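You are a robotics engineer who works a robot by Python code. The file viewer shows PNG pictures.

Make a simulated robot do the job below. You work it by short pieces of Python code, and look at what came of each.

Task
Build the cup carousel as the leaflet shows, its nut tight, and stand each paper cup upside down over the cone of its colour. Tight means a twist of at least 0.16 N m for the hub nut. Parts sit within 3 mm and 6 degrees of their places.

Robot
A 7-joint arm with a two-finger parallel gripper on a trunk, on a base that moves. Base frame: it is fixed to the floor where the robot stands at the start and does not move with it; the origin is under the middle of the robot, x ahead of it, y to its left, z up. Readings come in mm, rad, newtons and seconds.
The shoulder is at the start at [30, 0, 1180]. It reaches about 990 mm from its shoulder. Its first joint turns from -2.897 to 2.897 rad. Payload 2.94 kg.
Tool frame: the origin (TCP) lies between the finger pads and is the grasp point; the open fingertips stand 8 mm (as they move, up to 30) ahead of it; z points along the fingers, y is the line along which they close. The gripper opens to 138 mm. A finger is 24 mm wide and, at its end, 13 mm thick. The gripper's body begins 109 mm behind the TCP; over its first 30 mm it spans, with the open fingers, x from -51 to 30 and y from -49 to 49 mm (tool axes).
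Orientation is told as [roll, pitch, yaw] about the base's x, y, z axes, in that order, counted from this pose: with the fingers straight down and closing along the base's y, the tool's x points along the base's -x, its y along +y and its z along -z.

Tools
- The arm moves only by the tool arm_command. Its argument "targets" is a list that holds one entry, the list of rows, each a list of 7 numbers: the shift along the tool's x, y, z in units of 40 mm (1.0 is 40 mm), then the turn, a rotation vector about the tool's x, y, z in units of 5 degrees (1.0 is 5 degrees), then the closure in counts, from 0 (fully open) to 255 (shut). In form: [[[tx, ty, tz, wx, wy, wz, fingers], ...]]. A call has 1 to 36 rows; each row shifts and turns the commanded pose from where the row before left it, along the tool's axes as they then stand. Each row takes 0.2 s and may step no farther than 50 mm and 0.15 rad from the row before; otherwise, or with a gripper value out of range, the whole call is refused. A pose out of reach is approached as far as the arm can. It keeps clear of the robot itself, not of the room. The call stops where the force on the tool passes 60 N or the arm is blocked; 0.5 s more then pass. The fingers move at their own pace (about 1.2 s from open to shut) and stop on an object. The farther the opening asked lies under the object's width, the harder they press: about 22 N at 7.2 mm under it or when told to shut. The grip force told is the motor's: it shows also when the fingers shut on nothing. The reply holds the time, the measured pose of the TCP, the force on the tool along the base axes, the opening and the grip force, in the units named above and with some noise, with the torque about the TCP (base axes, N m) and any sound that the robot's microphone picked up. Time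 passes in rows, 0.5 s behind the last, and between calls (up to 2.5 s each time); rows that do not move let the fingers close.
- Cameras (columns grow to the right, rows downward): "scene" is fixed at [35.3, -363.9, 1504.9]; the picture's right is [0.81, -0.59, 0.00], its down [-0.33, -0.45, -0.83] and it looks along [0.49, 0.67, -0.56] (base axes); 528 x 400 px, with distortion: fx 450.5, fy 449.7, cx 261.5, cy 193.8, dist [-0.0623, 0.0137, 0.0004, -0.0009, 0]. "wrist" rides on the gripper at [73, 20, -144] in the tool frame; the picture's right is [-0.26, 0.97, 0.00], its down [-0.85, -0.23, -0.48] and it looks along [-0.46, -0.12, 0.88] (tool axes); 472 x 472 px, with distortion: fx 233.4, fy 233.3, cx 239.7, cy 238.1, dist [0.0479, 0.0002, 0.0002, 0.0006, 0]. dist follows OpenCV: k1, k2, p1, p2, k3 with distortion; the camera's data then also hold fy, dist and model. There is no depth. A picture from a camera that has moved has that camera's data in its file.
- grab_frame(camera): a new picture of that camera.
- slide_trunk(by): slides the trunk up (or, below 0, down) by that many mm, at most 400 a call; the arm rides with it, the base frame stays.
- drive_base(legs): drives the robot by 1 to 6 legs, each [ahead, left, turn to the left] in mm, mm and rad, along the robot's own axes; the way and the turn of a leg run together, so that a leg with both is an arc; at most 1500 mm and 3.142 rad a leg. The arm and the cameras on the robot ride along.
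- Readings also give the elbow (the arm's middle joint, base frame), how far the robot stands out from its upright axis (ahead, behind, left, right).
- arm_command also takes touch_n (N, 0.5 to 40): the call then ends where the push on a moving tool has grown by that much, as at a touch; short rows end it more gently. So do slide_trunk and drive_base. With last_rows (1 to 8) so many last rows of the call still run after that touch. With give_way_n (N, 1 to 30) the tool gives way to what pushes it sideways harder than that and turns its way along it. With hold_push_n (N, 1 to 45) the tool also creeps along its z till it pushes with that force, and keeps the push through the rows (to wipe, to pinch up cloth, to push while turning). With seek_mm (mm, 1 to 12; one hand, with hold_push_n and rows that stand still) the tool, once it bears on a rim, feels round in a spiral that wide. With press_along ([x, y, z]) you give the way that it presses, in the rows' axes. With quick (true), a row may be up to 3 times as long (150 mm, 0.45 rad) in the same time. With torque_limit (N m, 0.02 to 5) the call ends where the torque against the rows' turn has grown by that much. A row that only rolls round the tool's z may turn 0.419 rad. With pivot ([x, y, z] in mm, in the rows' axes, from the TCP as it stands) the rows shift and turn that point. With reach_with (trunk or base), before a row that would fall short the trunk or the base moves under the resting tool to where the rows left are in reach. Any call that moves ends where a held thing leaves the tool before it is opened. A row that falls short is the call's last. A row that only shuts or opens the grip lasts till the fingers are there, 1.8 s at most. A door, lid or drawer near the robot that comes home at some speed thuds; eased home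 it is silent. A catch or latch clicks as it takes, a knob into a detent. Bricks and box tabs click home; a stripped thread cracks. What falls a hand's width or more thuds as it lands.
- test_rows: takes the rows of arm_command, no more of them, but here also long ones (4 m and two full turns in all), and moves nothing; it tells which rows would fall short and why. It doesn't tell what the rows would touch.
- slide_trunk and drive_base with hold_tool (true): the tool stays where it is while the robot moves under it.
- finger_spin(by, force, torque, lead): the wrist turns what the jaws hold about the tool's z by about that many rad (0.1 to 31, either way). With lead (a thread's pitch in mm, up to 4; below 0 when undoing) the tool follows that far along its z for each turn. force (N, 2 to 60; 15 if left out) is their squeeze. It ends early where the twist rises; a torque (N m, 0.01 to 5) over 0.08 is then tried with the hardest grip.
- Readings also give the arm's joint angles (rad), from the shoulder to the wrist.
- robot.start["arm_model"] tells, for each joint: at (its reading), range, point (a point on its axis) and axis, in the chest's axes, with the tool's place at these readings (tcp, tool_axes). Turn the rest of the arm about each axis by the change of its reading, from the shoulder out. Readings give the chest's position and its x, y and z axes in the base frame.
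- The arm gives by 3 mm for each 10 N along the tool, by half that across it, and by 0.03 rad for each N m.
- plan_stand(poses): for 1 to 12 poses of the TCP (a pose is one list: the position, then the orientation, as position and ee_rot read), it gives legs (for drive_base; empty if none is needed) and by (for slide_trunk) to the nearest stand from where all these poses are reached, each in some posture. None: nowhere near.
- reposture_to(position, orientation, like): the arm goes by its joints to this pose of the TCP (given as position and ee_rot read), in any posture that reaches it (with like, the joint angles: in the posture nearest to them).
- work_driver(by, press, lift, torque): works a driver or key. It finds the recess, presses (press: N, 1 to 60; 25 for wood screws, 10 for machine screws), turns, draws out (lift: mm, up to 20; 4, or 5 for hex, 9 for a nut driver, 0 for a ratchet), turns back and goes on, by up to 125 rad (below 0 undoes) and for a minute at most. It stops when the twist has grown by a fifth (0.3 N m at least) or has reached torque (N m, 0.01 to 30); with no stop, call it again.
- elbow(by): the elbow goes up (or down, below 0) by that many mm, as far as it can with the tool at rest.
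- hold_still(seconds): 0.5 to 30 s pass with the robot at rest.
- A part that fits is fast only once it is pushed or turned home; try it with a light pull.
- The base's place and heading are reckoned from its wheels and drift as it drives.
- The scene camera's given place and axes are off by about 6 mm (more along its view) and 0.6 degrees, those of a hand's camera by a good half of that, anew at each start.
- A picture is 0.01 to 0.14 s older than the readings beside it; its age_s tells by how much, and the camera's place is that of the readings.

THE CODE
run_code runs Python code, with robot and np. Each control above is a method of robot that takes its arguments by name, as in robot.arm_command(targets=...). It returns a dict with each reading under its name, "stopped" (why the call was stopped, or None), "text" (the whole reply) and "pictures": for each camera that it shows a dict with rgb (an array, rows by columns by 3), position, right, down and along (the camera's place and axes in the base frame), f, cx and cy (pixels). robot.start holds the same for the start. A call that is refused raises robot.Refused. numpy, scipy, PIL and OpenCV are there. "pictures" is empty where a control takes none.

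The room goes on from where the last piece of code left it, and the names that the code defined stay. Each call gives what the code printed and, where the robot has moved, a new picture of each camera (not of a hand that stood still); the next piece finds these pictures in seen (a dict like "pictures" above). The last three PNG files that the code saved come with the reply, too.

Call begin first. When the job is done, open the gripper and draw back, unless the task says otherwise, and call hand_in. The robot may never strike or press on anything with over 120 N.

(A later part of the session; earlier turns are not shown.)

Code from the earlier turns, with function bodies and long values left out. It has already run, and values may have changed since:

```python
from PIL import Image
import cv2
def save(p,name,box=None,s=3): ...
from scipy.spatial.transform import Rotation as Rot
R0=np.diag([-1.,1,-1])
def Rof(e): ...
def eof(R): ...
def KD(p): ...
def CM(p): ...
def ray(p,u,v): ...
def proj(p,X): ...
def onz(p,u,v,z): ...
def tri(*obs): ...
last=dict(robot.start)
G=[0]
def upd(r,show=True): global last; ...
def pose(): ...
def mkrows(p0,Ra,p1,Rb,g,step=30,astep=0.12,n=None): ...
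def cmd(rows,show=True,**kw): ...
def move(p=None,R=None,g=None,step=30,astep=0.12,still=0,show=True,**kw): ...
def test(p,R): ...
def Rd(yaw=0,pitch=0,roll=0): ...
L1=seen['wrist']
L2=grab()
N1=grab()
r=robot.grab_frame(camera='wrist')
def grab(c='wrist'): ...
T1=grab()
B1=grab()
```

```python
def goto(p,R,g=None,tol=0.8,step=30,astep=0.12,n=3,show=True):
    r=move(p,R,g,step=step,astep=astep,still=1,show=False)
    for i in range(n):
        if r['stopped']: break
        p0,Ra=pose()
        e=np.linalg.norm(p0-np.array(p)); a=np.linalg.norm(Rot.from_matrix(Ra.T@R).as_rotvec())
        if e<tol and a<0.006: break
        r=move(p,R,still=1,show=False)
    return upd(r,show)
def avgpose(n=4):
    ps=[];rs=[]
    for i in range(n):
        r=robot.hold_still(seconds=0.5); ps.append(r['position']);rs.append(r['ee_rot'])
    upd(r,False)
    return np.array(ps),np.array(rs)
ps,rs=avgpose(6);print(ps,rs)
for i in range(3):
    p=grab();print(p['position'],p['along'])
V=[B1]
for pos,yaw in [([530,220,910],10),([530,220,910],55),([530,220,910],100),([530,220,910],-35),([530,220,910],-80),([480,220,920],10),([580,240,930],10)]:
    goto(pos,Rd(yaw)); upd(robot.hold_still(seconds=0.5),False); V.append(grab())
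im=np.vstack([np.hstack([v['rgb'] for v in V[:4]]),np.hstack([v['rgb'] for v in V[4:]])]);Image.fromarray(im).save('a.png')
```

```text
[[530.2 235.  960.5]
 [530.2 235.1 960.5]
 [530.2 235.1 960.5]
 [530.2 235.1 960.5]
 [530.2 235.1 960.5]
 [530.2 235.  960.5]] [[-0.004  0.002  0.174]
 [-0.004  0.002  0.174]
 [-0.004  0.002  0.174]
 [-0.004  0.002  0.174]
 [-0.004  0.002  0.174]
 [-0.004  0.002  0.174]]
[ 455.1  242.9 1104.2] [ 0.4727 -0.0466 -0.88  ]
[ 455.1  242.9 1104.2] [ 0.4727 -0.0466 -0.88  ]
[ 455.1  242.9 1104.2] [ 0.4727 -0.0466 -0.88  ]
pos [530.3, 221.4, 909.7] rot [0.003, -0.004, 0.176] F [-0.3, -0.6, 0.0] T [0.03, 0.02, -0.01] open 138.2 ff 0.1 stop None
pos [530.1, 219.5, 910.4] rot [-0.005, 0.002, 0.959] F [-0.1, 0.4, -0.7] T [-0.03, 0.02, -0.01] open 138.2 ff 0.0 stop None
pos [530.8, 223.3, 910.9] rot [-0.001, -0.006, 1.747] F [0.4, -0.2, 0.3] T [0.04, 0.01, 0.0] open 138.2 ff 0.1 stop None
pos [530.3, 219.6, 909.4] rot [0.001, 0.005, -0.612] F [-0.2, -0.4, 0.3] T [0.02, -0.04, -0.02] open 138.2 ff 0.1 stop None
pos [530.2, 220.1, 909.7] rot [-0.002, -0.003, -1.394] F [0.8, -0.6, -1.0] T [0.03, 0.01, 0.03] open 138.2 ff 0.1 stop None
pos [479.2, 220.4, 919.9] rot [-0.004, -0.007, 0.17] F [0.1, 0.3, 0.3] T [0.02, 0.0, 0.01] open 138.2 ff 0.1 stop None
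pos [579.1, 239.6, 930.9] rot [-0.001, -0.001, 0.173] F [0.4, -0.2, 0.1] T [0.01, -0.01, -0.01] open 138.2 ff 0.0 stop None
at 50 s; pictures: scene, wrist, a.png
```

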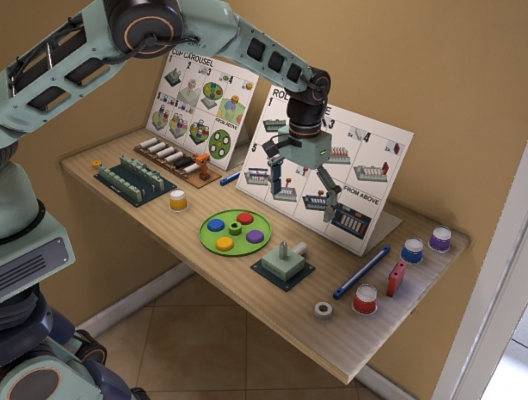

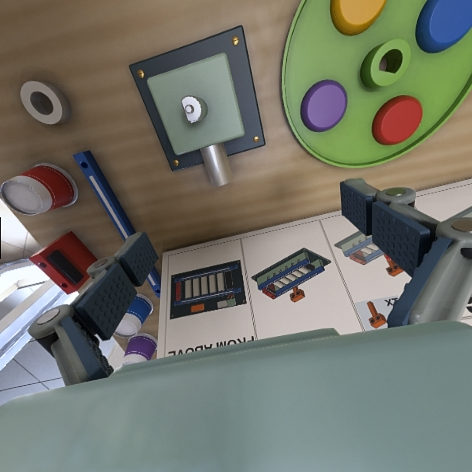

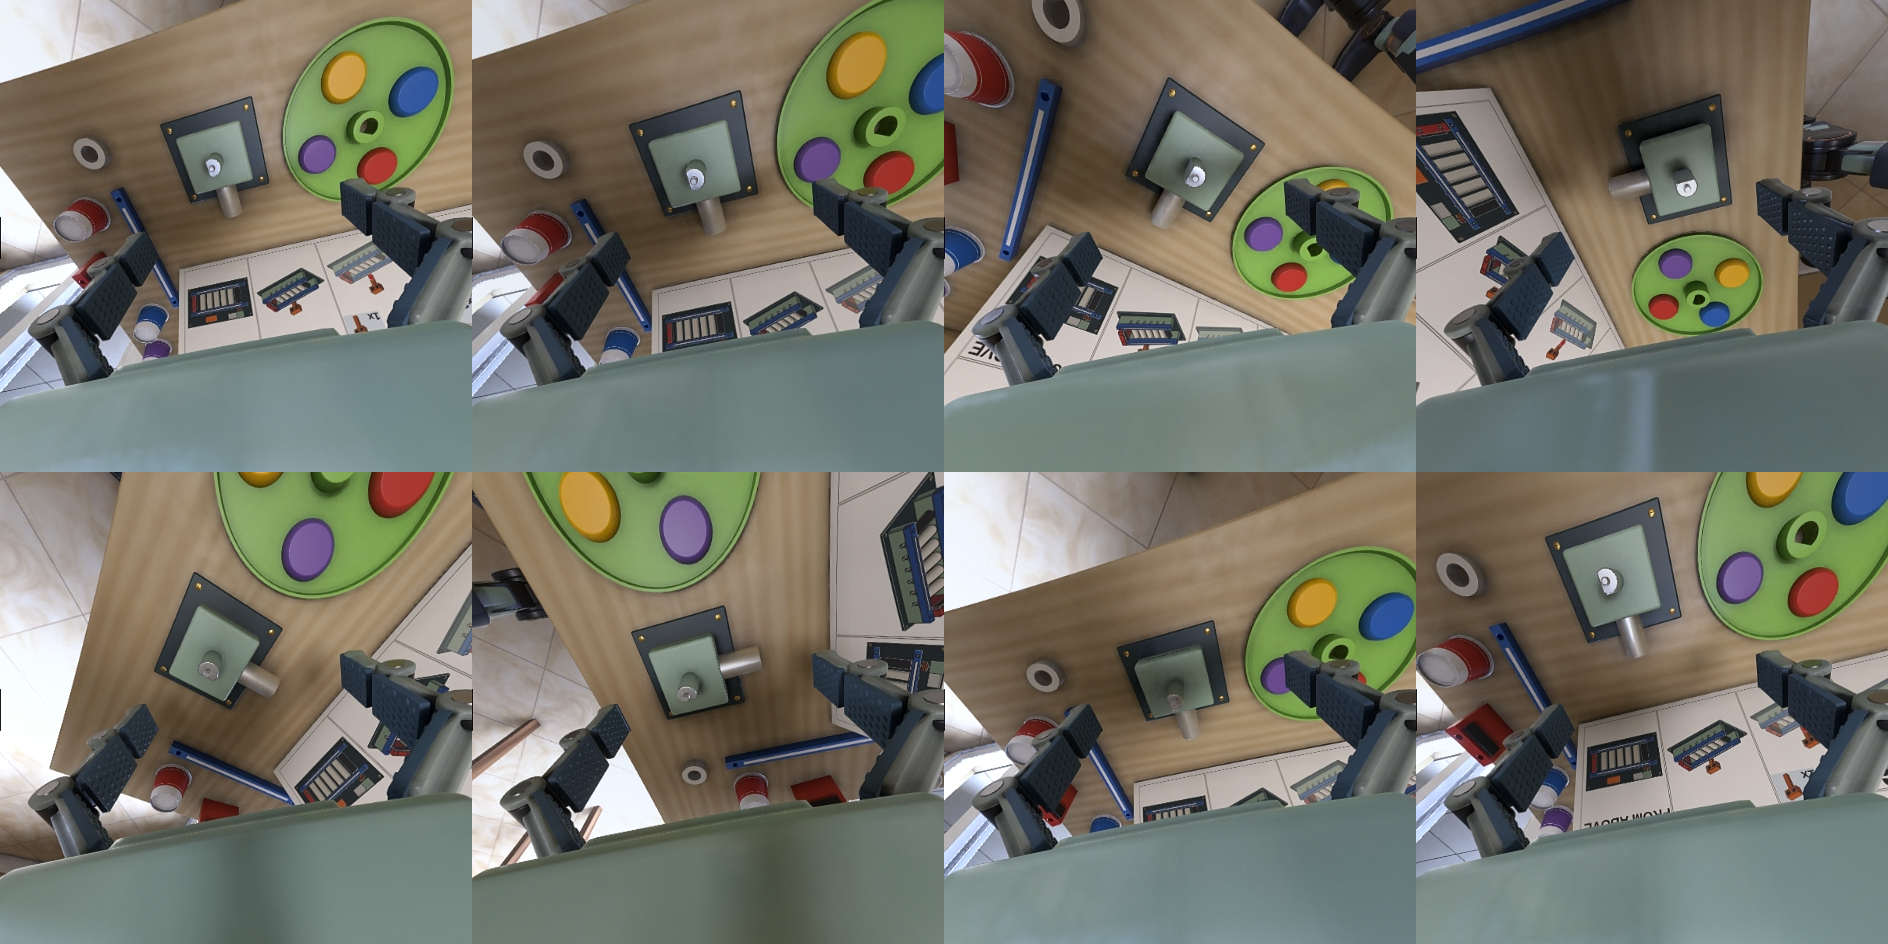

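```python
from scipy.optimize import least_squares
sc0=[onz(B1,100+u/4,60+v/4,784) for u,v in [(279,283),(585,188),(646,474),(377,547)]]
print(np.round(sc0,1))
def blob(p,uv,r=7):
    u,v=np.round(uv).astype(int); a=p['rgb'][v-r:v+r+1,u-r:u+r+1].astype(float)
    if a.shape[:2]!=(2*r+1,2*r+1): return None
    w=a[...,0]-a[...,2]
    m=(w>25).astype(np.uint8)
    n,lab,st,ce=cv2.connectedComponentsWithStats(m)
    best=None
    for i in range(1,n):
        x,y,ww,hh,ar=st[i]
        if x==0 or y==0 or x+ww==2*r+1 or y+hh==2*r+1 or ar<4: continue
        d=np.linalg.norm(ce[i]-r)
        if best is None or d<best[0]: best=(d,i)
    if best is None: return None
    mm=cv2.dilate((lab==best[1]).astype(np.uint8),np.ones((3,3),np.uint8))
    ww=np.clip(w,0,45)*mm
    yy,xx=np.mgrid[:2*r+1,:2*r+1]
    return np.array([u-r+(xx*ww).sum()/ww.sum(),v-r+(yy*ww).sum()/ww.sum()])
obs=[]
for i,p in enumerate(V):
    for j in range(4):
        uv=proj(p,sc0[j])[0]; b=blob(p,uv,9)
        print(i,j,uv.round(1),None if b is None else b.round(1))
        if b is not None: obs.append((i,j,b))
for p in V[:3]:
    print((p['tR'].T@(p['position']-p['tp'])).round(2), (p['tR'].T@CM(p)).round(4).tolist())
```

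```text
[[467.8 152.2 784. ]
 [450.7 248.4 784. ]
 [536.2 262.9 784. ]
 [553.6 166.6 784. ]]
0 0 [169.8 130.8] [169.1 130.3]
0 1 [246.2 107. ] [245.6 106.7]
0 2 [261.5 178.5] [261.2 178.5]
0 3 [194.3 196.8] [193.9 196.3]
1 0 [167.5 131.5] [167.8 131.9]
1 1 [259.6 102.6] [260.9 103.1]
1 2 [275.4 187. ] [277.  188.2]
1 3 [196.5 208.1] [197.3 209.1]
2 0 [227.4  93.2] [227.9  92.3]
2 1 [307.4 146.6] [309.  146.9]
2 2 [263.4 211.7] [264.  213.6]
2 3 [190.8 172.1] [190.8 173. ]
3 0 [295.9 106.8] [296. 107.]
3 1 [307.7 197.9] [307.5 199. ]
3 2 [238.1 215. ] [237.  216.6]
3 3 [213.  131.8] [212.1 132.7]
4 0 [162.1 196. ] [162.9 196.3]
4 1 [196.3 114.5] [198.2 113.8]
4 2 [267.9 159.9] [271.1 159.9]
4 3 [226.4 229.2] [228.2 229.7]
5 0 [197.9 241.4] [198.2 241.1]
5 1 [167.9 168.1] [169.  166.2]
5 2 [242.8 147.5] [245.6 144.6]
5 3 [262.4 226.6] [264.7 225.5]
6 0 [180.6 176.9] [182.1 181.2]
6 1 [261.2 153.9] [262.9 158.6]
6 2 [275.4 221.5] [277.1 225.7]
6 3 [204.8 239. ] [206.4 242.7]
7 0 [142.6  78.1] [140.6  73.2]
7 1 [235.3  45.5] None
7 2 [255.4 141.3] [255.8 138.8]
7 3 [176.5 164.8] [175.8 162. ]
[  74.59   18.87 -144.09] [[-0.2606, -0.8492, -0.4593], [0.9654, -0.2296, -0.1234], [-0.0007, -0.4756, 0.8797]]
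[  73.46   19.89 -142.84] [[-0.2638, -0.8478, -0.46], [0.9646, -0.232, -0.1254], [-0.0004, -0.4768, 0.879]]
[  73.88   20.94 -144.76] [[-0.2632, -0.8483, -0.4594], [0.9647, -0.2316, -0.1251], [-0.0003, -0.4762, 0.8794]]
at 50 s; pictures: none, as the robot has not moved
```

```python
tc=np.mean([p['tR'].T@(p['position']-p['tp']) for p in V],0)
Rc=Rot.from_matrix([p['tR'].T@CM(p) for p in V]).mean().as_matrix()
print(tc); print(np.round([p['tR'].T@(p['position']-p['tp']) for p in V],2))
print(np.round([Rot.from_matrix(Rc.T@p['tR'].T@CM(p)).as_rotvec() for p in V],4))
def corr(p,x,mode=0):
    q=dict(p)
    if mode==0: C=CM(p);o=np.array(p['position'],float)
    else: C=p['tR']@Rc;o=p['tp']+p['tR']@tc
    q['position']=o+C@x[:3]; C=C@Rot.from_rotvec(x[3:6]).as_matrix()
    q['right'],q['down'],q['along']=C.T
    return q
def res(x,mode):
    X=x[6:].reshape(-1,3); Q=[corr(p,x,mode) for p in V]
    return np.r_[np.concatenate([proj(Q[i],X[j])[0]-b for i,j,b in obs]),x[:3]/3*0.3,x[3:6]/0.006*0.3]
for mode in (0,1):
    s=least_squares(res,np.r_[np.zeros(6),np.ravel(sc0)],args=(mode,))
    print(mode,s.x[:6].round(4),'\n',s.x[6:].reshape(-1,3).round(1),np.sqrt(np.mean(s.fun[:-6]**2)))
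    if mode==0: HE=s.x[:6].copy();SC=s.x[6:].reshape(-1,3)
```

```text
[  73.48086578   20.22851819 -144.0042507 ]
[[  74.59   18.87 -144.09]
 [  73.46   19.89 -142.84]
 [  73.88   20.94 -144.76]
 [  71.62   20.25 -144.58]
 [  73.25   21.32 -144.01]
 [  75.73   19.21 -143.97]
 [  71.62   20.16 -143.29]
 [  73.69   21.18 -144.5 ]]
[[ 0.0004  0.0011 -0.0018]
 [-0.001  -0.0007  0.001 ]
 [-0.0003 -0.0005  0.0004]
 [ 0.0007 -0.0029 -0.0002]
 [ 0.     -0.0007 -0.0007]
 [ 0.0006  0.003   0.0005]
 [ 0.0019  0.0008 -0.0001]
 [-0.0025 -0.0002  0.0009]]
0 [-3.0835e+00  4.7817e+00  2.4961e+00 -5.0000e-03  9.5000e-03  2.7000e-03] 
 [[473.5 158.  807.2]
 [457.9 247.1 807.3]
 [537.7 261.2 807.2]
 [553.2 171.7 807.2]] 0.4513324616679972
1 [ 2.4360e-01  4.4588e+00  3.8442e+00 -2.4000e-03 -4.5000e-03 -1.0000e-03] 
 [[473.  156.9 805.6]
 [457.6 246.6 804.2]
 [537.6 260.2 804.6]
 [553.1 170.5 805.1]] 0.38089698403399297
at 50 s; pictures: none, as the robot has not moved
```

```python
gm=np.full((472,472),255,np.uint8)
cv2.fillPoly(gm,[np.array([(0,395),(60,378),(20,335),(30,305),(80,275),(90,252),(145,224),(165,260),(120,340),(120,360),(335,320),(380,322),(395,275),(335,220),(335,172),(410,180),(472,210),(472,472),(0,472)])],0)
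cv2.rectangle(gm,(0,210),(5,265),0,-1)
VV=V+[T1]
sift=cv2.SIFT_create(contrastThreshold=0.02)
F=[]
for p in VV:
    g=cv2.cvtColor(cv2.resize(p['rgb'],None,fx=2,fy=2,interpolation=cv2.INTER_CUBIC),cv2.COLOR_RGB2GRAY)
    k,d=sift.detectAndCompute(g,cv2.resize(gm,None,fx=2,fy=2))
    F.append((np.array([(np.array(x.pt)-0.25-0.5)/2 for x in k]),d))
Q=[corr(p,HE) for p in VV]
par={}
def find(a):
    while par.setdefault(a,a)!=a:a=par[a]
    return a
bf=cv2.BFMatcher()
for i in range(len(VV)):
    for j in range(i):
        c=0
        for m,n in bf.knnMatch(F[i][1],F[j][1],2):
            if m.distance<0.8*n.distance:
                X,e=tri((Q[i],*F[i][0][m.queryIdx]),(Q[j],*F[j][0][m.trainIdx]))
                if max(e)<2.5 and 780<X[2]<1000:
                    par[find((i,m.queryIdx))]=find((j,m.trainIdx));c+=1
tr={}
for a in list(par): tr.setdefault(find(a),[]).append(a)
TR=[]
for t in tr.values():
    if len(t)>=3 and len({a[0] for a in t})==len(t):
        X,e=tri(*[(Q[i],*F[i][0][k]) for i,k in t])
        if max(e)<4: TR.append((X,[(i,F[i][0][k]) for i,k in t]))
for j in range(4): TR.append((SC[j],[(i,b) for i,jj,b in obs if jj==j]))
print(len(TR),np.bincount([i for X,t in TR for i,_ in t]))
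from scipy.sparse import lil_matrix
oi=np.array([i for X,t in TR for i,_ in t]);oj=np.array([j for j,(X,t) in enumerate(TR) for _ in t]);ouv=np.array([uv for X,t in TR for _,uv in t])
K,D=KD(V[0]); on=cv2.undistortPoints(ouv[:,None,:],K,D)[:,0]
nv=len(VV)
def res2(x,mode,sp,sr):
    he=x[:6];dv=x[6:6+6*nv].reshape(nv,6);X=x[6+6*nv:].reshape(-1,3)
    Cs=[];os=[]
    for i,p in enumerate(VV):
        q=corr(p,he+dv[i],mode);Cs.append(np.array([q['right'],q['down'],q['along']]));os.append(q['position'])
    Cs=np.array(Cs);os=np.array(os)
    Xc=np.einsum('nij,nj->ni',Cs[oi],X[oj]-os[oi])
    r=(Xc[:,:2]/Xc[:,2:]-on)*233/0.35
    return np.r_[r.ravel(),(dv/np.array([sp]*3+[sr]*3)).ravel(),he[:3]/4,he[3:]/0.007]
sol={}
for mode in (0,1):
    x0=np.r_[HE,np.zeros(6*nv),np.ravel([X for X,t in TR])]
    s=least_squares(res2,x0,args=(mode,1.0,0.002),loss='soft_l1',x_scale='jac',max_nfev=25)
    sol[mode]=s
    print(mode,s.cost,s.x[:6].round(4),np.median(np.abs(s.fun[:2*len(oi)]))*0.35);print(s.x[6:6+6*nv].reshape(nv,6).round(4));print(s.x[-12:].reshape(4,3).round(1))
```

```text
257 [156 148 108 101 113  62  62 164  62]
0 867.8820672810965 [-2.7530e+00  4.7804e+00  2.4203e+00 -4.4000e-03  8.1000e-03  0.0000e+00] 0.11605154169266645
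[[ 6.7560e-01  4.1730e-01 -1.7220e-01 -1.0000e-04  7.0000e-04  1.0000e-03]
 [ 1.0181e+00  2.9600e-02 -6.6340e-01 -8.0000e-04 -1.7000e-03 -7.0000e-04]
 [-4.9800e-02  1.5210e-01  1.0462e+00  1.0000e-04 -8.0000e-04 -1.5000e-03]
 [ 8.1400e-02 -1.0755e+00 -8.9460e-01 -8.0000e-04 -1.0000e-04 -5.0000e-04]
 [ 1.8890e-01 -1.3000e-03  4.2490e-01  1.5000e-03 -9.0000e-04  5.0000e-04]
 [ 3.6300e-02  1.3593e+00  1.0121e+00  3.4000e-03 -0.0000e+00  1.0000e-03]
 [ 5.0920e-01 -1.9990e-01 -5.2380e-01  1.0000e-03 -2.6000e-03 -1.1000e-03]
 [-2.8500e-02 -2.7980e-01  2.5910e-01 -6.0000e-04  2.0000e-04 -3.0000e-04]
 [-8.6240e-01  2.1920e-01 -9.7720e-01  2.0000e-04 -6.0000e-04 -1.1000e-03]]
[[473.5 157.2 805.7]
 [457.7 247.  806. ]
 [537.7 261.1 806.3]
 [553.6 171.3 805.9]]
1 922.4173556488583 [-3.0037e+00  4.7851e+00  2.4647e+00 -4.7000e-03  9.1000e-03  1.9000e-03] 0.134923272110384
[[-4.7600e-01 -1.3540e-01 -5.1920e-01  6.0000e-04 -3.0000e-04 -1.2000e-03]
 [ 1.7810e-01 -6.8200e-02  4.8180e-01 -2.0000e-04 -1.4000e-03 -1.0000e-04]
 [ 1.1850e-01  6.7300e-02  1.2570e-01  1.0000e-04 -4.0000e-04 -1.3000e-03]
 [-1.0730e-01  5.0700e-01 -7.4250e-01 -1.5000e-03 -6.0000e-04 -1.0000e-03]
 [ 5.2750e-01 -2.5670e-01  6.7840e-01  1.3000e-03  6.0000e-04  0.0000e+00]
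 [-4.7290e-01 -7.9090e-01  4.6400e-02  2.8000e-03 -8.0000e-04  6.0000e-04]
 [ 3.5660e-01  3.6240e-01  1.3261e+00  7.0000e-04 -4.0000e-04 -1.0000e-03]
 [ 3.5420e-01  1.2400e-01 -2.6360e-01 -8.0000e-04  8.0000e-04  5.0000e-04]
 [-7.3800e-02  2.5470e-01 -1.2363e+00 -5.0000e-04 -4.0000e-04 -1.4000e-03]]
[[473.5 157.3 805.8]
 [457.8 247.  806.2]
 [537.7 261.  806.5]
 [553.6 171.3 806. ]]
at 50 s; pictures: none, as the robot has not moved
```

```python
_corr=corr
def corr(p,x,mode=2):
    if mode<2: return _corr(p,x,mode)
    q=dict(p)
    C=Rot.from_matrix([CM(p),p['tR']@Rc]).mean().as_matrix();o=(np.array(p['position'],float)+p['tp']+p['tR']@tc)/2
    q['position']=o+C@x[:3]; C=C@Rot.from_rotvec(x[3:6]).as_matrix()
    q['right'],q['down'],q['along']=C.T
    return q
s=least_squares(res2,sol[0].x,args=(2,0.7,0.0015),loss='soft_l1',x_scale='jac',max_nfev=40)
print(s.cost,s.x[:6].round(4));dv=s.x[6:6+6*nv].reshape(nv,6);print(np.round(dv*[1,1,1,1000,1000,1000],1));print(s.x[-12:].reshape(4,3).round(1))
HE=s.x[:6].copy();Q=[corr(p,HE+dv[i]) for i,p in enumerate(VV)]
def look():
    upd(robot.hold_still(seconds=0.5),False)
    return corr(grab(),HE)
def ortho(p,c,z,half=25,s=8,grid=5,R=None):
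    # top view: right=+x, up=+y
    n=int(2*half*s);g=(np.arange(n)+0.5)/s-half
    xx,yy=np.meshgrid(c[0]+g,c[1]-g)
    X=np.c_[xx.ravel(),yy.ravel(),np.full(n*n,z)]
    Xc=(X-np.array(p['position']))@CM(p);x=Xc[:,0]/Xc[:,2];y=Xc[:,1]/Xc[:,2];r2=x*x+y*y;k1,k2,p1,p2,k3=p['dist']
    f=1+k1*r2+k2*r2*r2
    u=(x*f+2*p1*x*y+p2*(r2+2*x*x))*p['f']+p['cx'];v=(y*f+p1*(r2+2*y*y)+2*p2*x*y)*p['fy']+p['cy']
    im=cv2.remap(p['rgb'],u.reshape(n,n).astype(np.float32),v.reshape(n,n).astype(np.float32),cv2.INTER_CUBIC)
    if grid:
        for k in np.arange(-(half//grid)*grid,half+.1,grid):
            for l in np.arange(-(half//grid)*grid,half+.1,grid):
                cv2.circle(im,(int((k+half)*s),int((l+half)*s)),2 if (k==0 and l==0) else 1,(255,0,0) if (k==0 or l==0) else (0,255,255),-1)
    return im
def tile(ims,name,w=4):
    ims=list(ims)
    while len(ims)%w: ims.append(np.zeros_like(ims[0]))
    Image.fromarray(np.vstack([np.hstack(ims[i:i+w]) for i in range(0,len(ims),w)])).save(name)
cb=s.x[-12:].reshape(4,3).mean(0);print(cb)
print(tri((Q[0],211.8,168.8),(Q[3],270.5,188),(Q[7],189.5,109)))
tile([ortho(q,cb,880,20,10) for q in Q[:8]],'a.png')
```

```text
863.0454035403379 [-1.4614e+00  5.0640e+00  2.0030e+00 -2.7000e-03  3.2000e-03 -3.0000e-04]
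[[-0.1  0.3 -0.4  0.2  1.2  0.5]
 [ 0.4 -0.2 -0.2 -1.2 -1.1  0.2]
 [-0.2 -0.   0.7  0.3  0.3 -0.5]
 [-0.  -0.3 -0.3 -0.1  0.3  0.4]
 [ 0.3 -0.2  0.3  0.1 -0.9  0.1]
 [-0.7  0.1  0.3  0.4  0.6  0.2]
 [ 0.2  0.1  0.   1.4 -1.  -0.6]
 [ 0.1 -0.1  0.1 -1.5  0.6  0.4]
 [-0.2  0.4 -0.4 -0.1 -0.  -0.7]]
[[473.  157.  805.7]
 [457.3 247.  805.5]
 [537.6 261.  805.7]
 [553.4 170.9 805.6]]
[505.31569117 208.94973354 805.6149582 ]
(array([505.7, 209. , 875.2]), [0.3, 0.2, 0.2])
at 50 s; pictures: a.png
```

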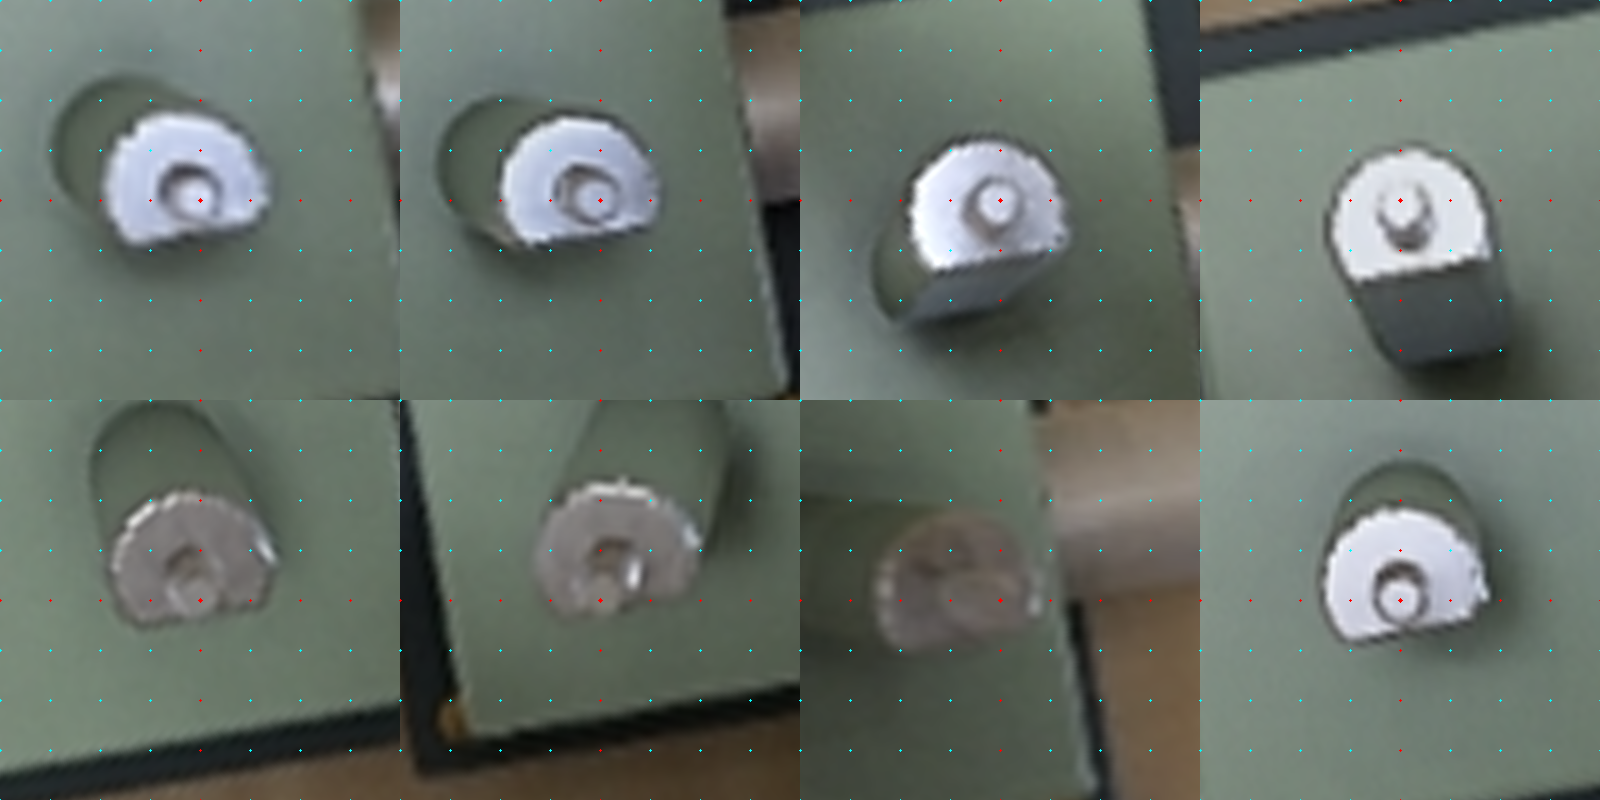

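```python
tile([ortho(q,cb,871,20,10) for q in Q[:8]],'a.png')
print('spacer',tri((Q[0],89.5,153.5),(Q[1],72.5,159.5),(Q[5],222.3,303.5),(Q[7],41,102.5)))
print('hub',tri((Q[0],369,126),(Q[8],219.5,166.5),(Q[3],282,299),(Q[7],391,61)))
print('box',tri((Q[0],176,139.5),(Q[7],148,82)),tri((Q[0],239,120.5),(Q[7],225.5,53)))
print('plate',tri((Q[0],160.3,124.5),(Q[7],129.5,65)),tri((Q[0],251.5,96.3),(Q[7],242.5,25)))
goto([480,70,900],Rd(10));SP1=look()
goto([530,70,900],Rd(10));SP2=look()
save(SP1,'b.png',(120,60,360,300),4)
```

```text
spacer (array([490.1,  62.1, 814.3]), [0.3, 1.1, 1.0, 0.4])
hub (array([488.5, 376.3, 823.9]), [0.3, 0.4, 0.4, 0.5])
box (array([481.8, 167.3, 823. ]), [0.0, 0.0]) (array([469. , 238.5, 830.6]), [0.2, 0.2])
plate (array([466.4, 148.4, 804.4]), [0.1, 0.1]) (array([448.2, 254.3, 804.8]), [0.0, 0.0])
pos [477.8, 69.3, 899.2] rot [-0.001, -0.002, 0.175] F [0.4, 0.5, -0.5] T [0.0, 0.02, -0.03] open 138.2 ff 0.1 stop None
pos [528.3, 70.7, 901.4] rot [0.001, -0.002, 0.175] F [0.2, -1.0, 0.6] T [0.0, 0.01, 0.0] open 138.2 ff 0.0 stop None
at 57 s; pictures: scene, wrist, a.png, b.png
```

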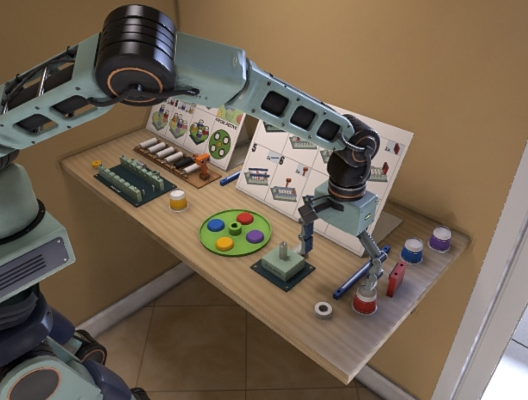

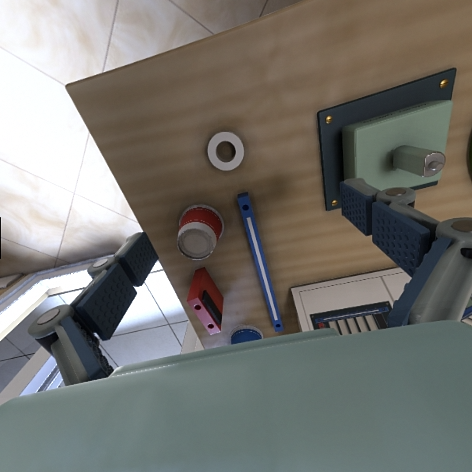

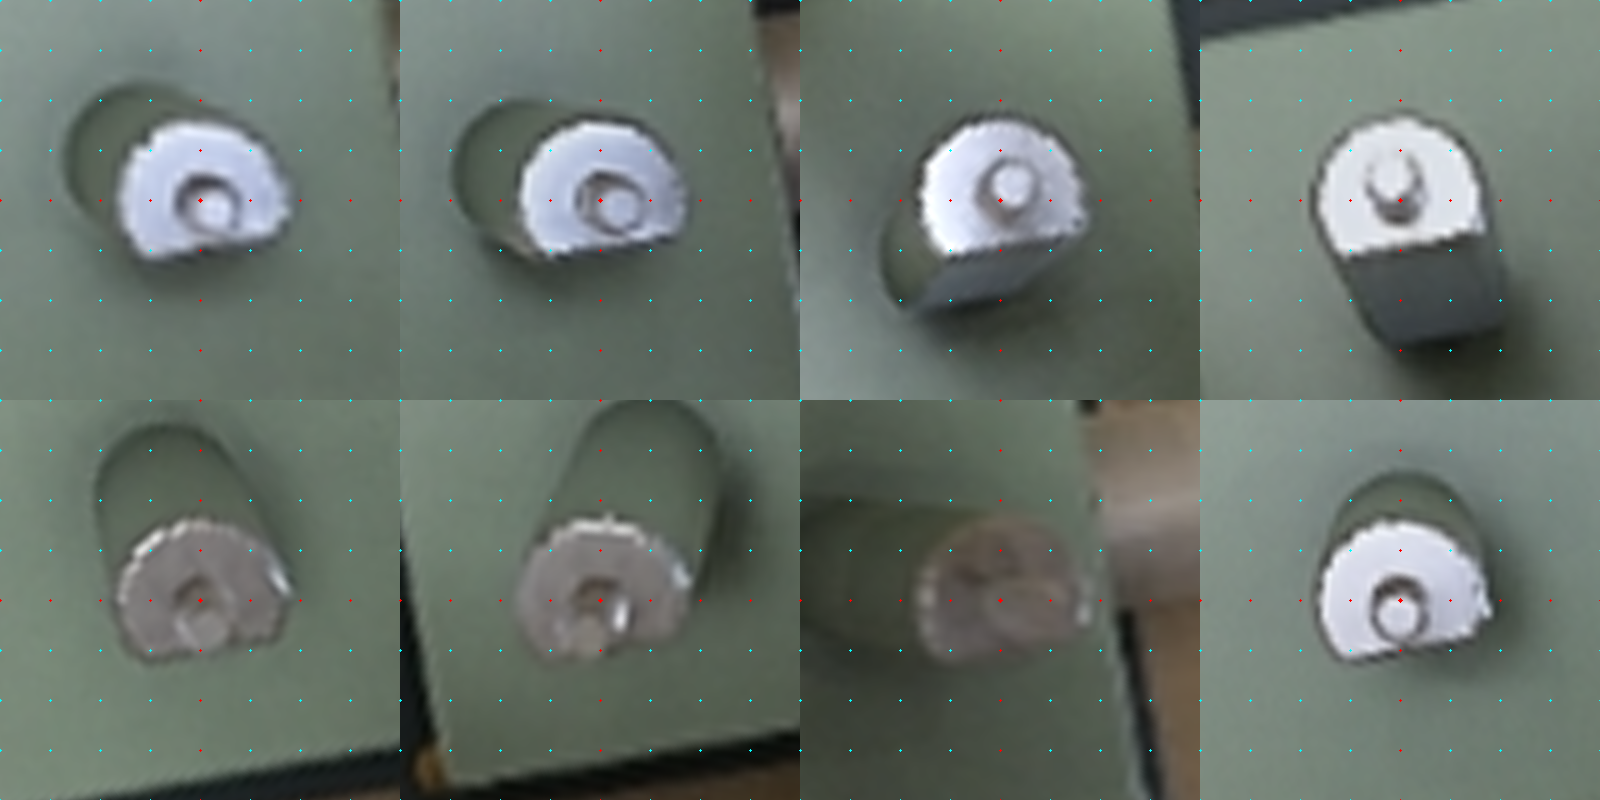

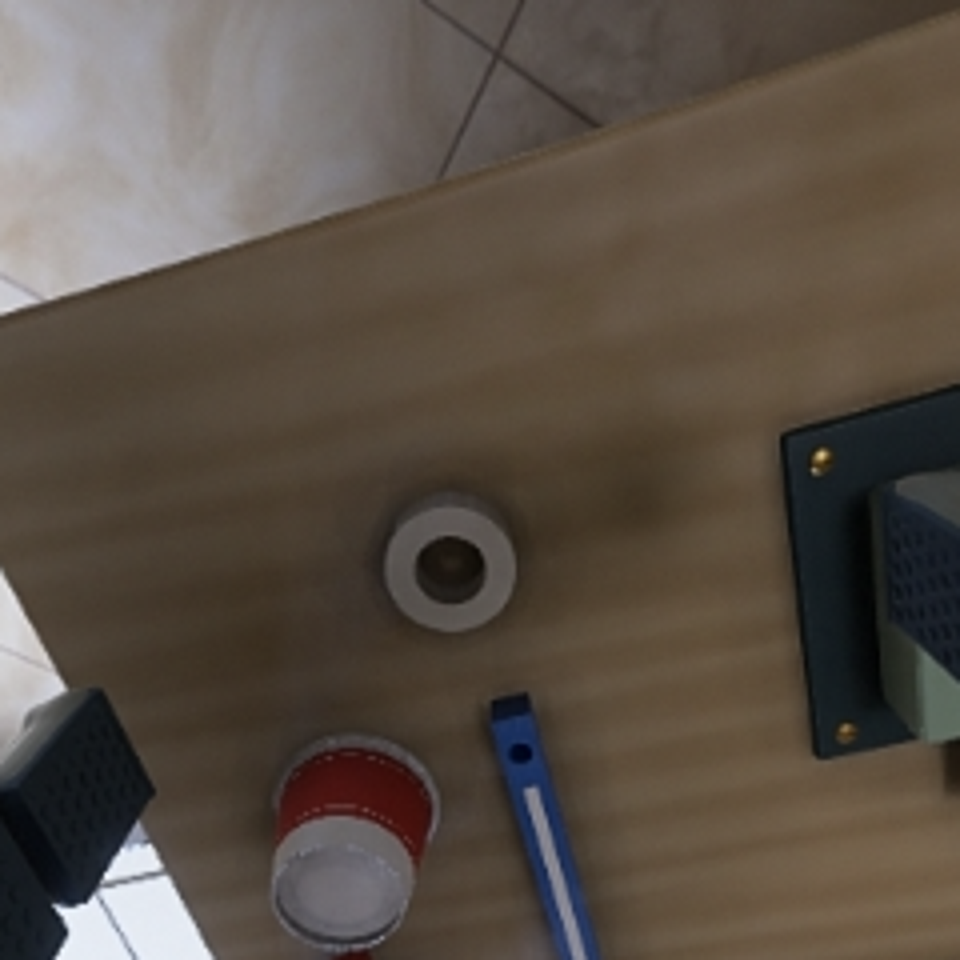

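```python
from scipy.ndimage import map_coordinates, gaussian_filter1d
def sample(p,X):
    uv=proj(p,X); im=p['rgb'].astype(float)
    return np.stack([map_coordinates(im[...,k],[uv[:,1],uv[:,0]],order=3,mode='nearest') for k in range(3)],-1)
def edges(p,c,z,r,dr=2.5,angs=None,w=None,sign=0):
    if angs is None: angs=np.arange(0,360,6)
    a=np.radians(angs);rr=np.arange(r-dr,r+dr+.01,0.1)
    X=np.stack([c[0]+np.outer(np.cos(a),rr),c[1]+np.outer(np.sin(a),rr),np.full((len(a),len(rr)),z)],-1)
    v=sample(p,X.reshape(-1,3)).reshape(len(a),len(rr),3)
    g=gaussian_filter1d(v,3,axis=1,order=1,mode='nearest')
    if w is None: g=np.linalg.norm(g,axis=2)
    else: g=g@np.array(w,float)
    k=g.argmax(1);ok=(k>1)&(k<len(rr)-2)
    return X[np.arange(len(a)),k][ok]
def fitc(pts):
    c0=pts[:,:2].mean(0)
    s=least_squares(lambda x:np.linalg.norm(pts[:,:2]-x[:2],axis=1)-x[2],[*c0,np.linalg.norm(pts[:,:2]-c0,axis=1).mean()],loss='cauchy',f_scale=0.25)
    return s.x,np.median(np.abs(s.fun))
def circ(p,c,z,r,dr=2.5,**k):
    x=[c[0],c[1],r]
    for i in range(3):
        x,e=fitc(edges(p,x[:2],z,x[2],dr if i==0 else min(dr,1.5),**k))
    return np.r_[x,e].round(2)
for z in (812,814,816):
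  for p in (SP1,SP2,Q[1],Q[5],Q[7]):
    print(z,circ(p,(490,62),z,17.5,w=(0,0,-1)),circ(p,(490,62),z,9,w=(0,0,1)))
tile([ortho(q,(490,62),814,25,8) for q in (SP1,SP2,Q[1],Q[5])],'a.png')
```

```text
812 [4.9066e+02 6.0660e+01 1.7060e+01 9.0000e-02] [4.9063e+02 6.0650e+01 9.3300e+00 9.0000e-02]
812 [4.9048e+02 6.0800e+01 1.7100e+01 9.0000e-02] [4.9047e+02 6.0760e+01 9.3700e+00 1.0000e-02]
812 [4.9064e+02 5.9990e+01 1.7050e+01 9.0000e-02] [4.9064e+02 6.0010e+01 9.3900e+00 9.0000e-02]
812 [4.8982e+02 5.9670e+01 1.7040e+01 1.7000e-01] [4.8981e+02 5.9500e+01 9.1800e+00 1.1000e-01]
812 [4.9024e+02 6.0110e+01 1.7010e+01 1.0000e-02] [4.902e+02 6.012e+01 9.370e+00 9.000e-02]
814 [4.8994e+02 6.0790e+01 1.6920e+01 9.0000e-02] [4.8992e+02 6.0780e+01 9.2500e+00 9.0000e-02]
814 [4.902e+02 6.094e+01 1.695e+01 9.000e-02] [4.9019e+02 6.0900e+01 9.3000e+00 1.0000e-02]
814 [4.9037e+02 6.1370e+01 1.6920e+01 9.0000e-02] [4.9037e+02 6.1390e+01 9.3100e+00 9.0000e-02]
814 [4.902e+02 6.159e+01 1.690e+01 1.200e-01] [4.9018e+02 6.1420e+01 9.1000e+00 1.1000e-01]
814 [4.9037e+02 6.1520e+01 1.6880e+01 1.0000e-02] [4.9034e+02 6.1530e+01 9.3000e+00 1.0000e-01]
816 [4.8922e+02 6.0910e+01 1.6770e+01 1.0000e-01] [4.892e+02 6.091e+01 9.170e+00 9.000e-02]
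816 [4.8992e+02 6.1080e+01 1.6810e+01 9.0000e-02] [4.899e+02 6.103e+01 9.220e+00 1.000e-02]
816 [4.9012e+02 6.2740e+01 1.6780e+01 1.0000e-01] [4.9011e+02 6.2760e+01 9.2300e+00 9.0000e-02]
816 [4.9056e+02 6.3510e+01 1.6760e+01 1.7000e-01] [4.9055e+02 6.3320e+01 9.0300e+00 1.0000e-01]
816 [4.905e+02 6.293e+01 1.675e+01 2.000e-02] [4.9047e+02 6.2930e+01 9.2300e+00 1.0000e-01]
at 57 s; pictures: a.png
```

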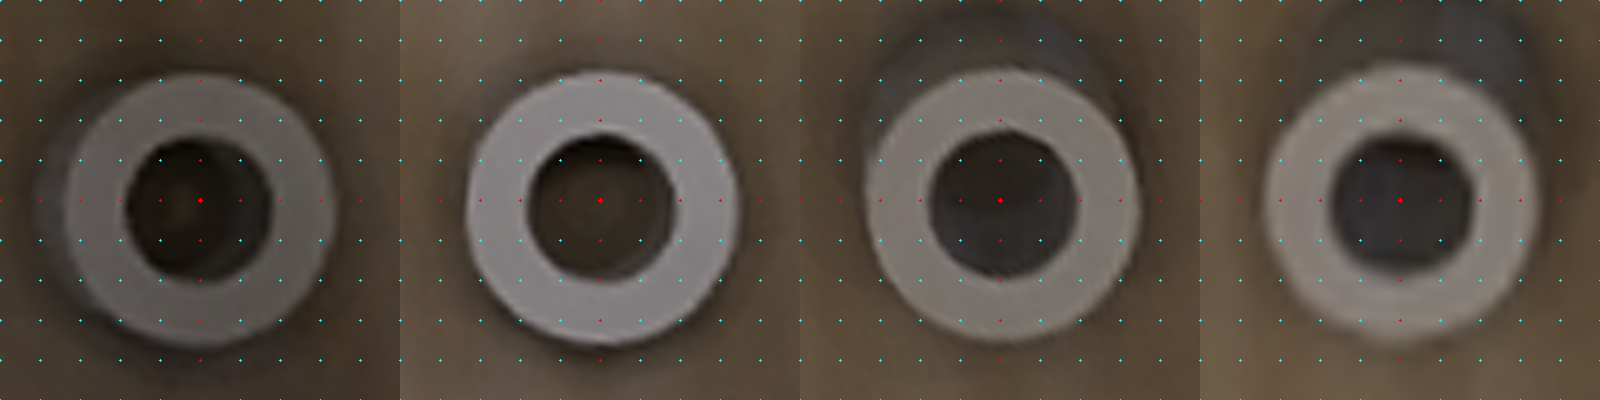

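```python
np.set_printoptions(suppress=True)
goto([490.3,60.9,900],Rd(10))
def grip(g,show=True):
    G[0]=g; return cmd([[0,0,0,0,0,0,g]]*2,show)
FI={}
for g in (100,130,160,180,200,230,255):
    r=grip(g); FI[g]=(r['opening'],look())
tile([cv2.resize(FI[g][1]['rgb'][140:340,140:340],None,fx=2,fy=2,interpolation=cv2.INTER_CUBIC) for g in FI],'a.png')
grip(160)
```

```text
pos [490.1, 61.1, 899.8] rot [-0.001, -0.003, 0.175] F [0.7, 0.5, -0.4] T [-0.02, 0.01, 0.04] open 138.2 ff 0.1 stop None
pos [490.1, 61.1, 899.8] rot [-0.001, -0.003, 0.175] F [0.4, 0.5, 0.9] T [0.02, 0.0, 0.03] open 83.6 ff 0.2 stop None
pos [490.1, 61.1, 899.8] rot [-0.001, -0.003, 0.175] F [0.5, -0.3, -0.2] T [-0.01, 0.01, -0.01] open 67.6 ff 0.0 stop None
pos [490.1, 61.1, 899.8] rot [-0.001, -0.003, 0.175] F [-1.7, 0.4, -0.5] T [-0.01, 0.02, 0.02] open 51.9 ff 0.1 stop None
pos [490.1, 61.1, 899.8] rot [-0.001, -0.003, 0.175] F [0.0, -0.5, -0.4] T [-0.02, 0.02, 0.02] open 40.7 ff 0.0 stop None
pos [490.1, 61.1, 899.8] rot [-0.001, -0.003, 0.175] F [0.0, 0.4, 0.0] T [-0.01, -0.02, 0.01] open 30.0 ff 0.1 stop None
pos [490.1, 61.1, 899.8] rot [-0.001, -0.003, 0.175] F [0.3, 0.2, -0.2] T [-0.01, -0.04, -0.02] open 13.8 ff 0.0 stop None
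pos [490.1, 61.1, 899.8] rot [-0.001, -0.003, 0.175] F [0.2, -0.5, -0.2] T [-0.01, -0.02, 0.0] open 0.0 ff 17.2 stop None
pos [490.1, 61.1, 899.8] rot [-0.001, -0.003, 0.175] F [-0.5, 0.3, 0.3] T [0.02, 0.0, 0.0] open 51.8 ff 0.1 stop None
at 71 s; pictures: scene, wrist, a.png
```

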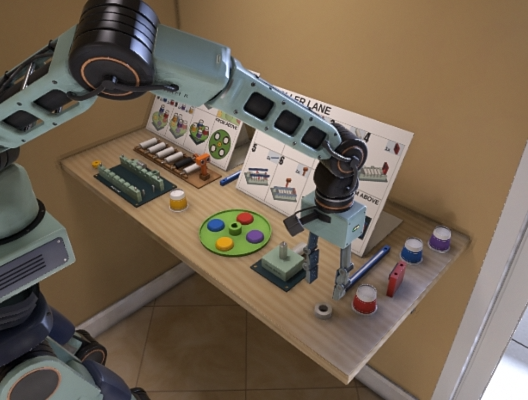

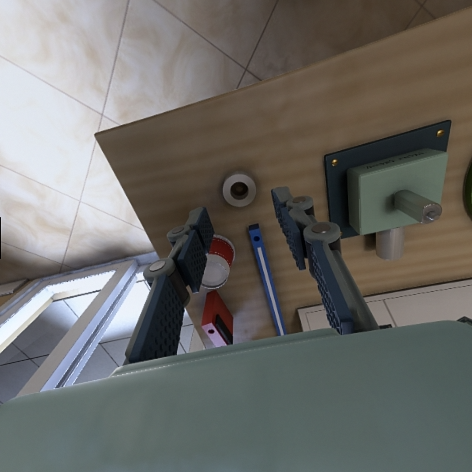

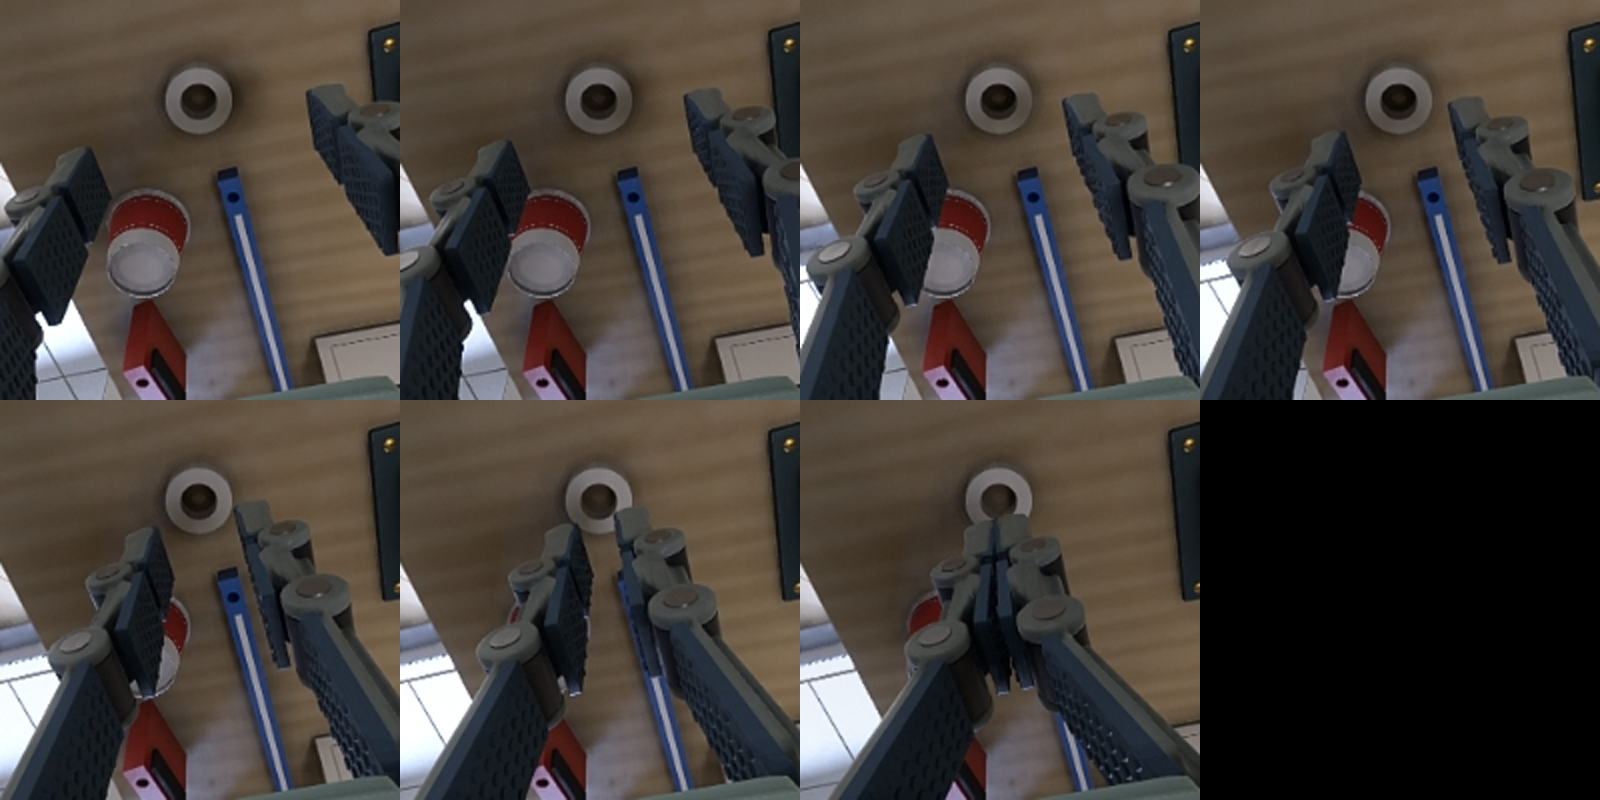

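```python
def totool(p):
    q=dict(p); R=Rc@Rot.from_rotvec(HE[3:]).as_matrix(); q['position']=tc+Rc@HE[:3]; q['right'],q['down'],q['along']=R.T; return q
TC=totool(V[0])
def onx(u,v,x=12):
    o,d=ray(TC,u,v); return (o+d*(x-o[0])/d[0]).round(1)
for g,(a,b) in {100:((90,147),(306,89)),130:((112,141),(284,93)),160:((132,135),(262,99)),180:((145,132),(248,102)),200:((158,128),(234,106)),230:((178,123),(213,112)),255:((193,120),(197,118))}.items():
    print(g,FI[g][0],onx(140+a[0]/2,140+a[1]/2),onx(140+b[0]/2,140+b[1]/2))
print(onx(144,233),onx(340,181))
goto([490.3,60.9,845],Rd(10))
r=move([490.3,60.9,818],Rd(10),step=2,touch_n=3); print(r['text'])
```

```text
100 83.6 [ 12.  -41.3  23.9] [12.  43.3 25.8]
130 67.6 [ 12.  -32.3  24.3] [12.  35.5 27.8]
160 51.9 [ 12.  -24.3  25.2] [12.  27.1 27.6]
180 40.7 [ 12.  -19.   24.8] [12.  21.8 28.4]
200 30.0 [ 12.  -13.8  25.6] [12.  16.3 28. ]
230 13.8 [12.  -5.8 25.3] [12.   8.  27.5]
255 0.0 [12.   0.1 24.3] [12.   1.7 25.4]
[ 12.  -68.1   4.6] [12.  70.3  8. ]
pos [490.3, 61.4, 845.0] rot [-0.001, -0.003, 0.175] F [0.3, 0.4, 0.2] T [0.02, -0.01, -0.06] open 51.8 ff 0.1 stop None
pos [489.6, 61.0, 830.9] rot [-0.001, -0.003, 0.175] F [0.0, 0.0, 0.4] T [-0.04, -0.01, -0.01] open 51.8 ff 0.0 stop stopped in row 10: the force on the tool changed by as much as was asked; the commanded pose now lies on the row's line, as far along as the tool got
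STOP t: 75.3
position: [489.6, 61.0, 830.9]
ee_rot: [-0.001, -0.003, 0.175]
wrist_force: [0.0, 0.0, 0.4]
ft_torque: [-0.04, -0.01, -0.01]
opening: 51.8
finger_force: 0.0
joint angles: [1.187, 1.094, 0.567, 1.433, -0.707, 0.824, -0.365]
elbow: [222.3, 133.8, 1320.7]
joints allow a turn about the tool's z of: [4.363, -2.793]
trunk travel left (down, up): [-401.0, 53.0]
robot x, y, heading: [1.5, 401.1, 0.188]
stands out: [471.0, 283.0, 298.0, 471.0]
chest position: [-1.6, 400.1, 1179.7]
chest axes: [[0.9826, 0.1856, 0.0], [-0.1856, 0.9826, 0.0], [0.0, 0.0, 1.0]]
stopped in row 10: the force on the tool changed by as much as was asked; the commanded pose now lies on the row's line, as far along as the tool got
t: 75.3
position: [489.6, 61.0, 830.9]
ee_rot: [-0.001, -0.003, 0.175]
wrist_force: [0.0, 0.0, 0.4]
ft_torque: [-0.04, -0.01, -0.01]
opening: 51.8
finger_force: 0.0
joint angles: [1.187, 1.094, 0.567, 1.433, -0.707, 0.824, -0.365]
elbow: [222.3, 133.8, 1320.7]
joints allow a turn about the tool's z of: [4.363, -2.793]
trunk travel left (down, up): [-401.0, 53.0]
robot x, y, heading: [1.5, 401.1, 0.188]
stands out: [471.0, 283.0, 298.0, 471.0]
chest position: [-1.6, 400.1, 1179.7]
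chest axes: [[0.9826, 0.1856, 0.0], [-0.1856, 0.9826, 0.0], [0.0, 0.0, 1.0]]
stopped in row 10: the force on the tool changed by as much as was asked; the commanded pose now lies on the row's line, as far along as the tool got
at 75 s; pictures: scene, wrist
```

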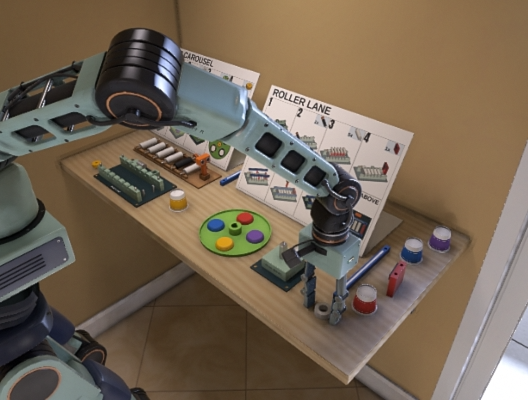

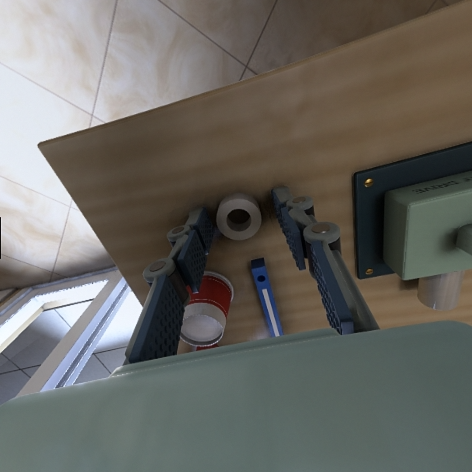

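```python
def move(p=None,R=None,g=None,step=30,astep=0.12,still=0,show=True,**kw):
    p0,Ra=pose()
    if p is None:p=p0
    if R is None:R=Ra
    if g is not None:G[0]=g
    rows=mkrows(p0,Ra,p,R,G[0],step,astep)+[[0,0,0,0,0,0,G[0]]]*still
    while rows:
        r=cmd(rows[:36],False,**kw); rows=rows[36:]
        if r['stopped']: break
    if show or r['stopped']: upd(r)
    if 'sound' in r['text'] or 'heard' in r['text']: print([l for l in r['text'].split('\n') if 'sound' in l or 'heard' in l])
    return r
def rel(d,**k): return move(pose()[0]+np.array(d,float),**k)
rel([0.4,0,1.5],still=1)
grip(180);grip(210)
rel([0,0,30],step=8,still=1)
H1=look()
def toolview(p):
    q=totool(p); # frame with z up: x'=-x, y'=y, z'=-z
    q['position']=R0@q['position']
    for k in('right','down','along'): q[k]=R0@q[k]
    return q
tv=toolview(H1)
print(circ(tv,(0,0),-19,9.3,w=(0,0,1)),circ(tv,(0,0),-19,17,w=(0,0,-1)))
save(H1,'a.png',(180,160,300,280),8)
```

```text
pos [489.2, 62.1, 831.3] rot [-0.001, -0.003, 0.175] F [-0.1, 1.5, -0.2] T [0.01, -0.01, -0.01] open 51.8 ff 0.1 stop None
pos [488.8, 63.1, 832.5] rot [-0.004, 0.003, 0.175] F [-0.2, -0.3, 0.3] T [0.0, 0.02, -0.01] open 40.7 ff 0.1 stop None
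pos [488.8, 63.1, 832.5] rot [-0.004, 0.003, 0.175] F [-0.2, -0.3, 0.1] T [0.02, 0.01, -0.02] open 34.0 ff 17.8 stop None
pos [488.0, 63.1, 863.0] rot [-0.004, 0.003, 0.175] F [0.2, 0.2, 0.0] T [-0.02, -0.01, -0.02] open 34.0 ff 18.0 stop None
[0.48 0.33 9.38 0.1 ] [-0.1   0.94 17.62  0.28]
at 79 s; pictures: scene, wrist, a.png
```

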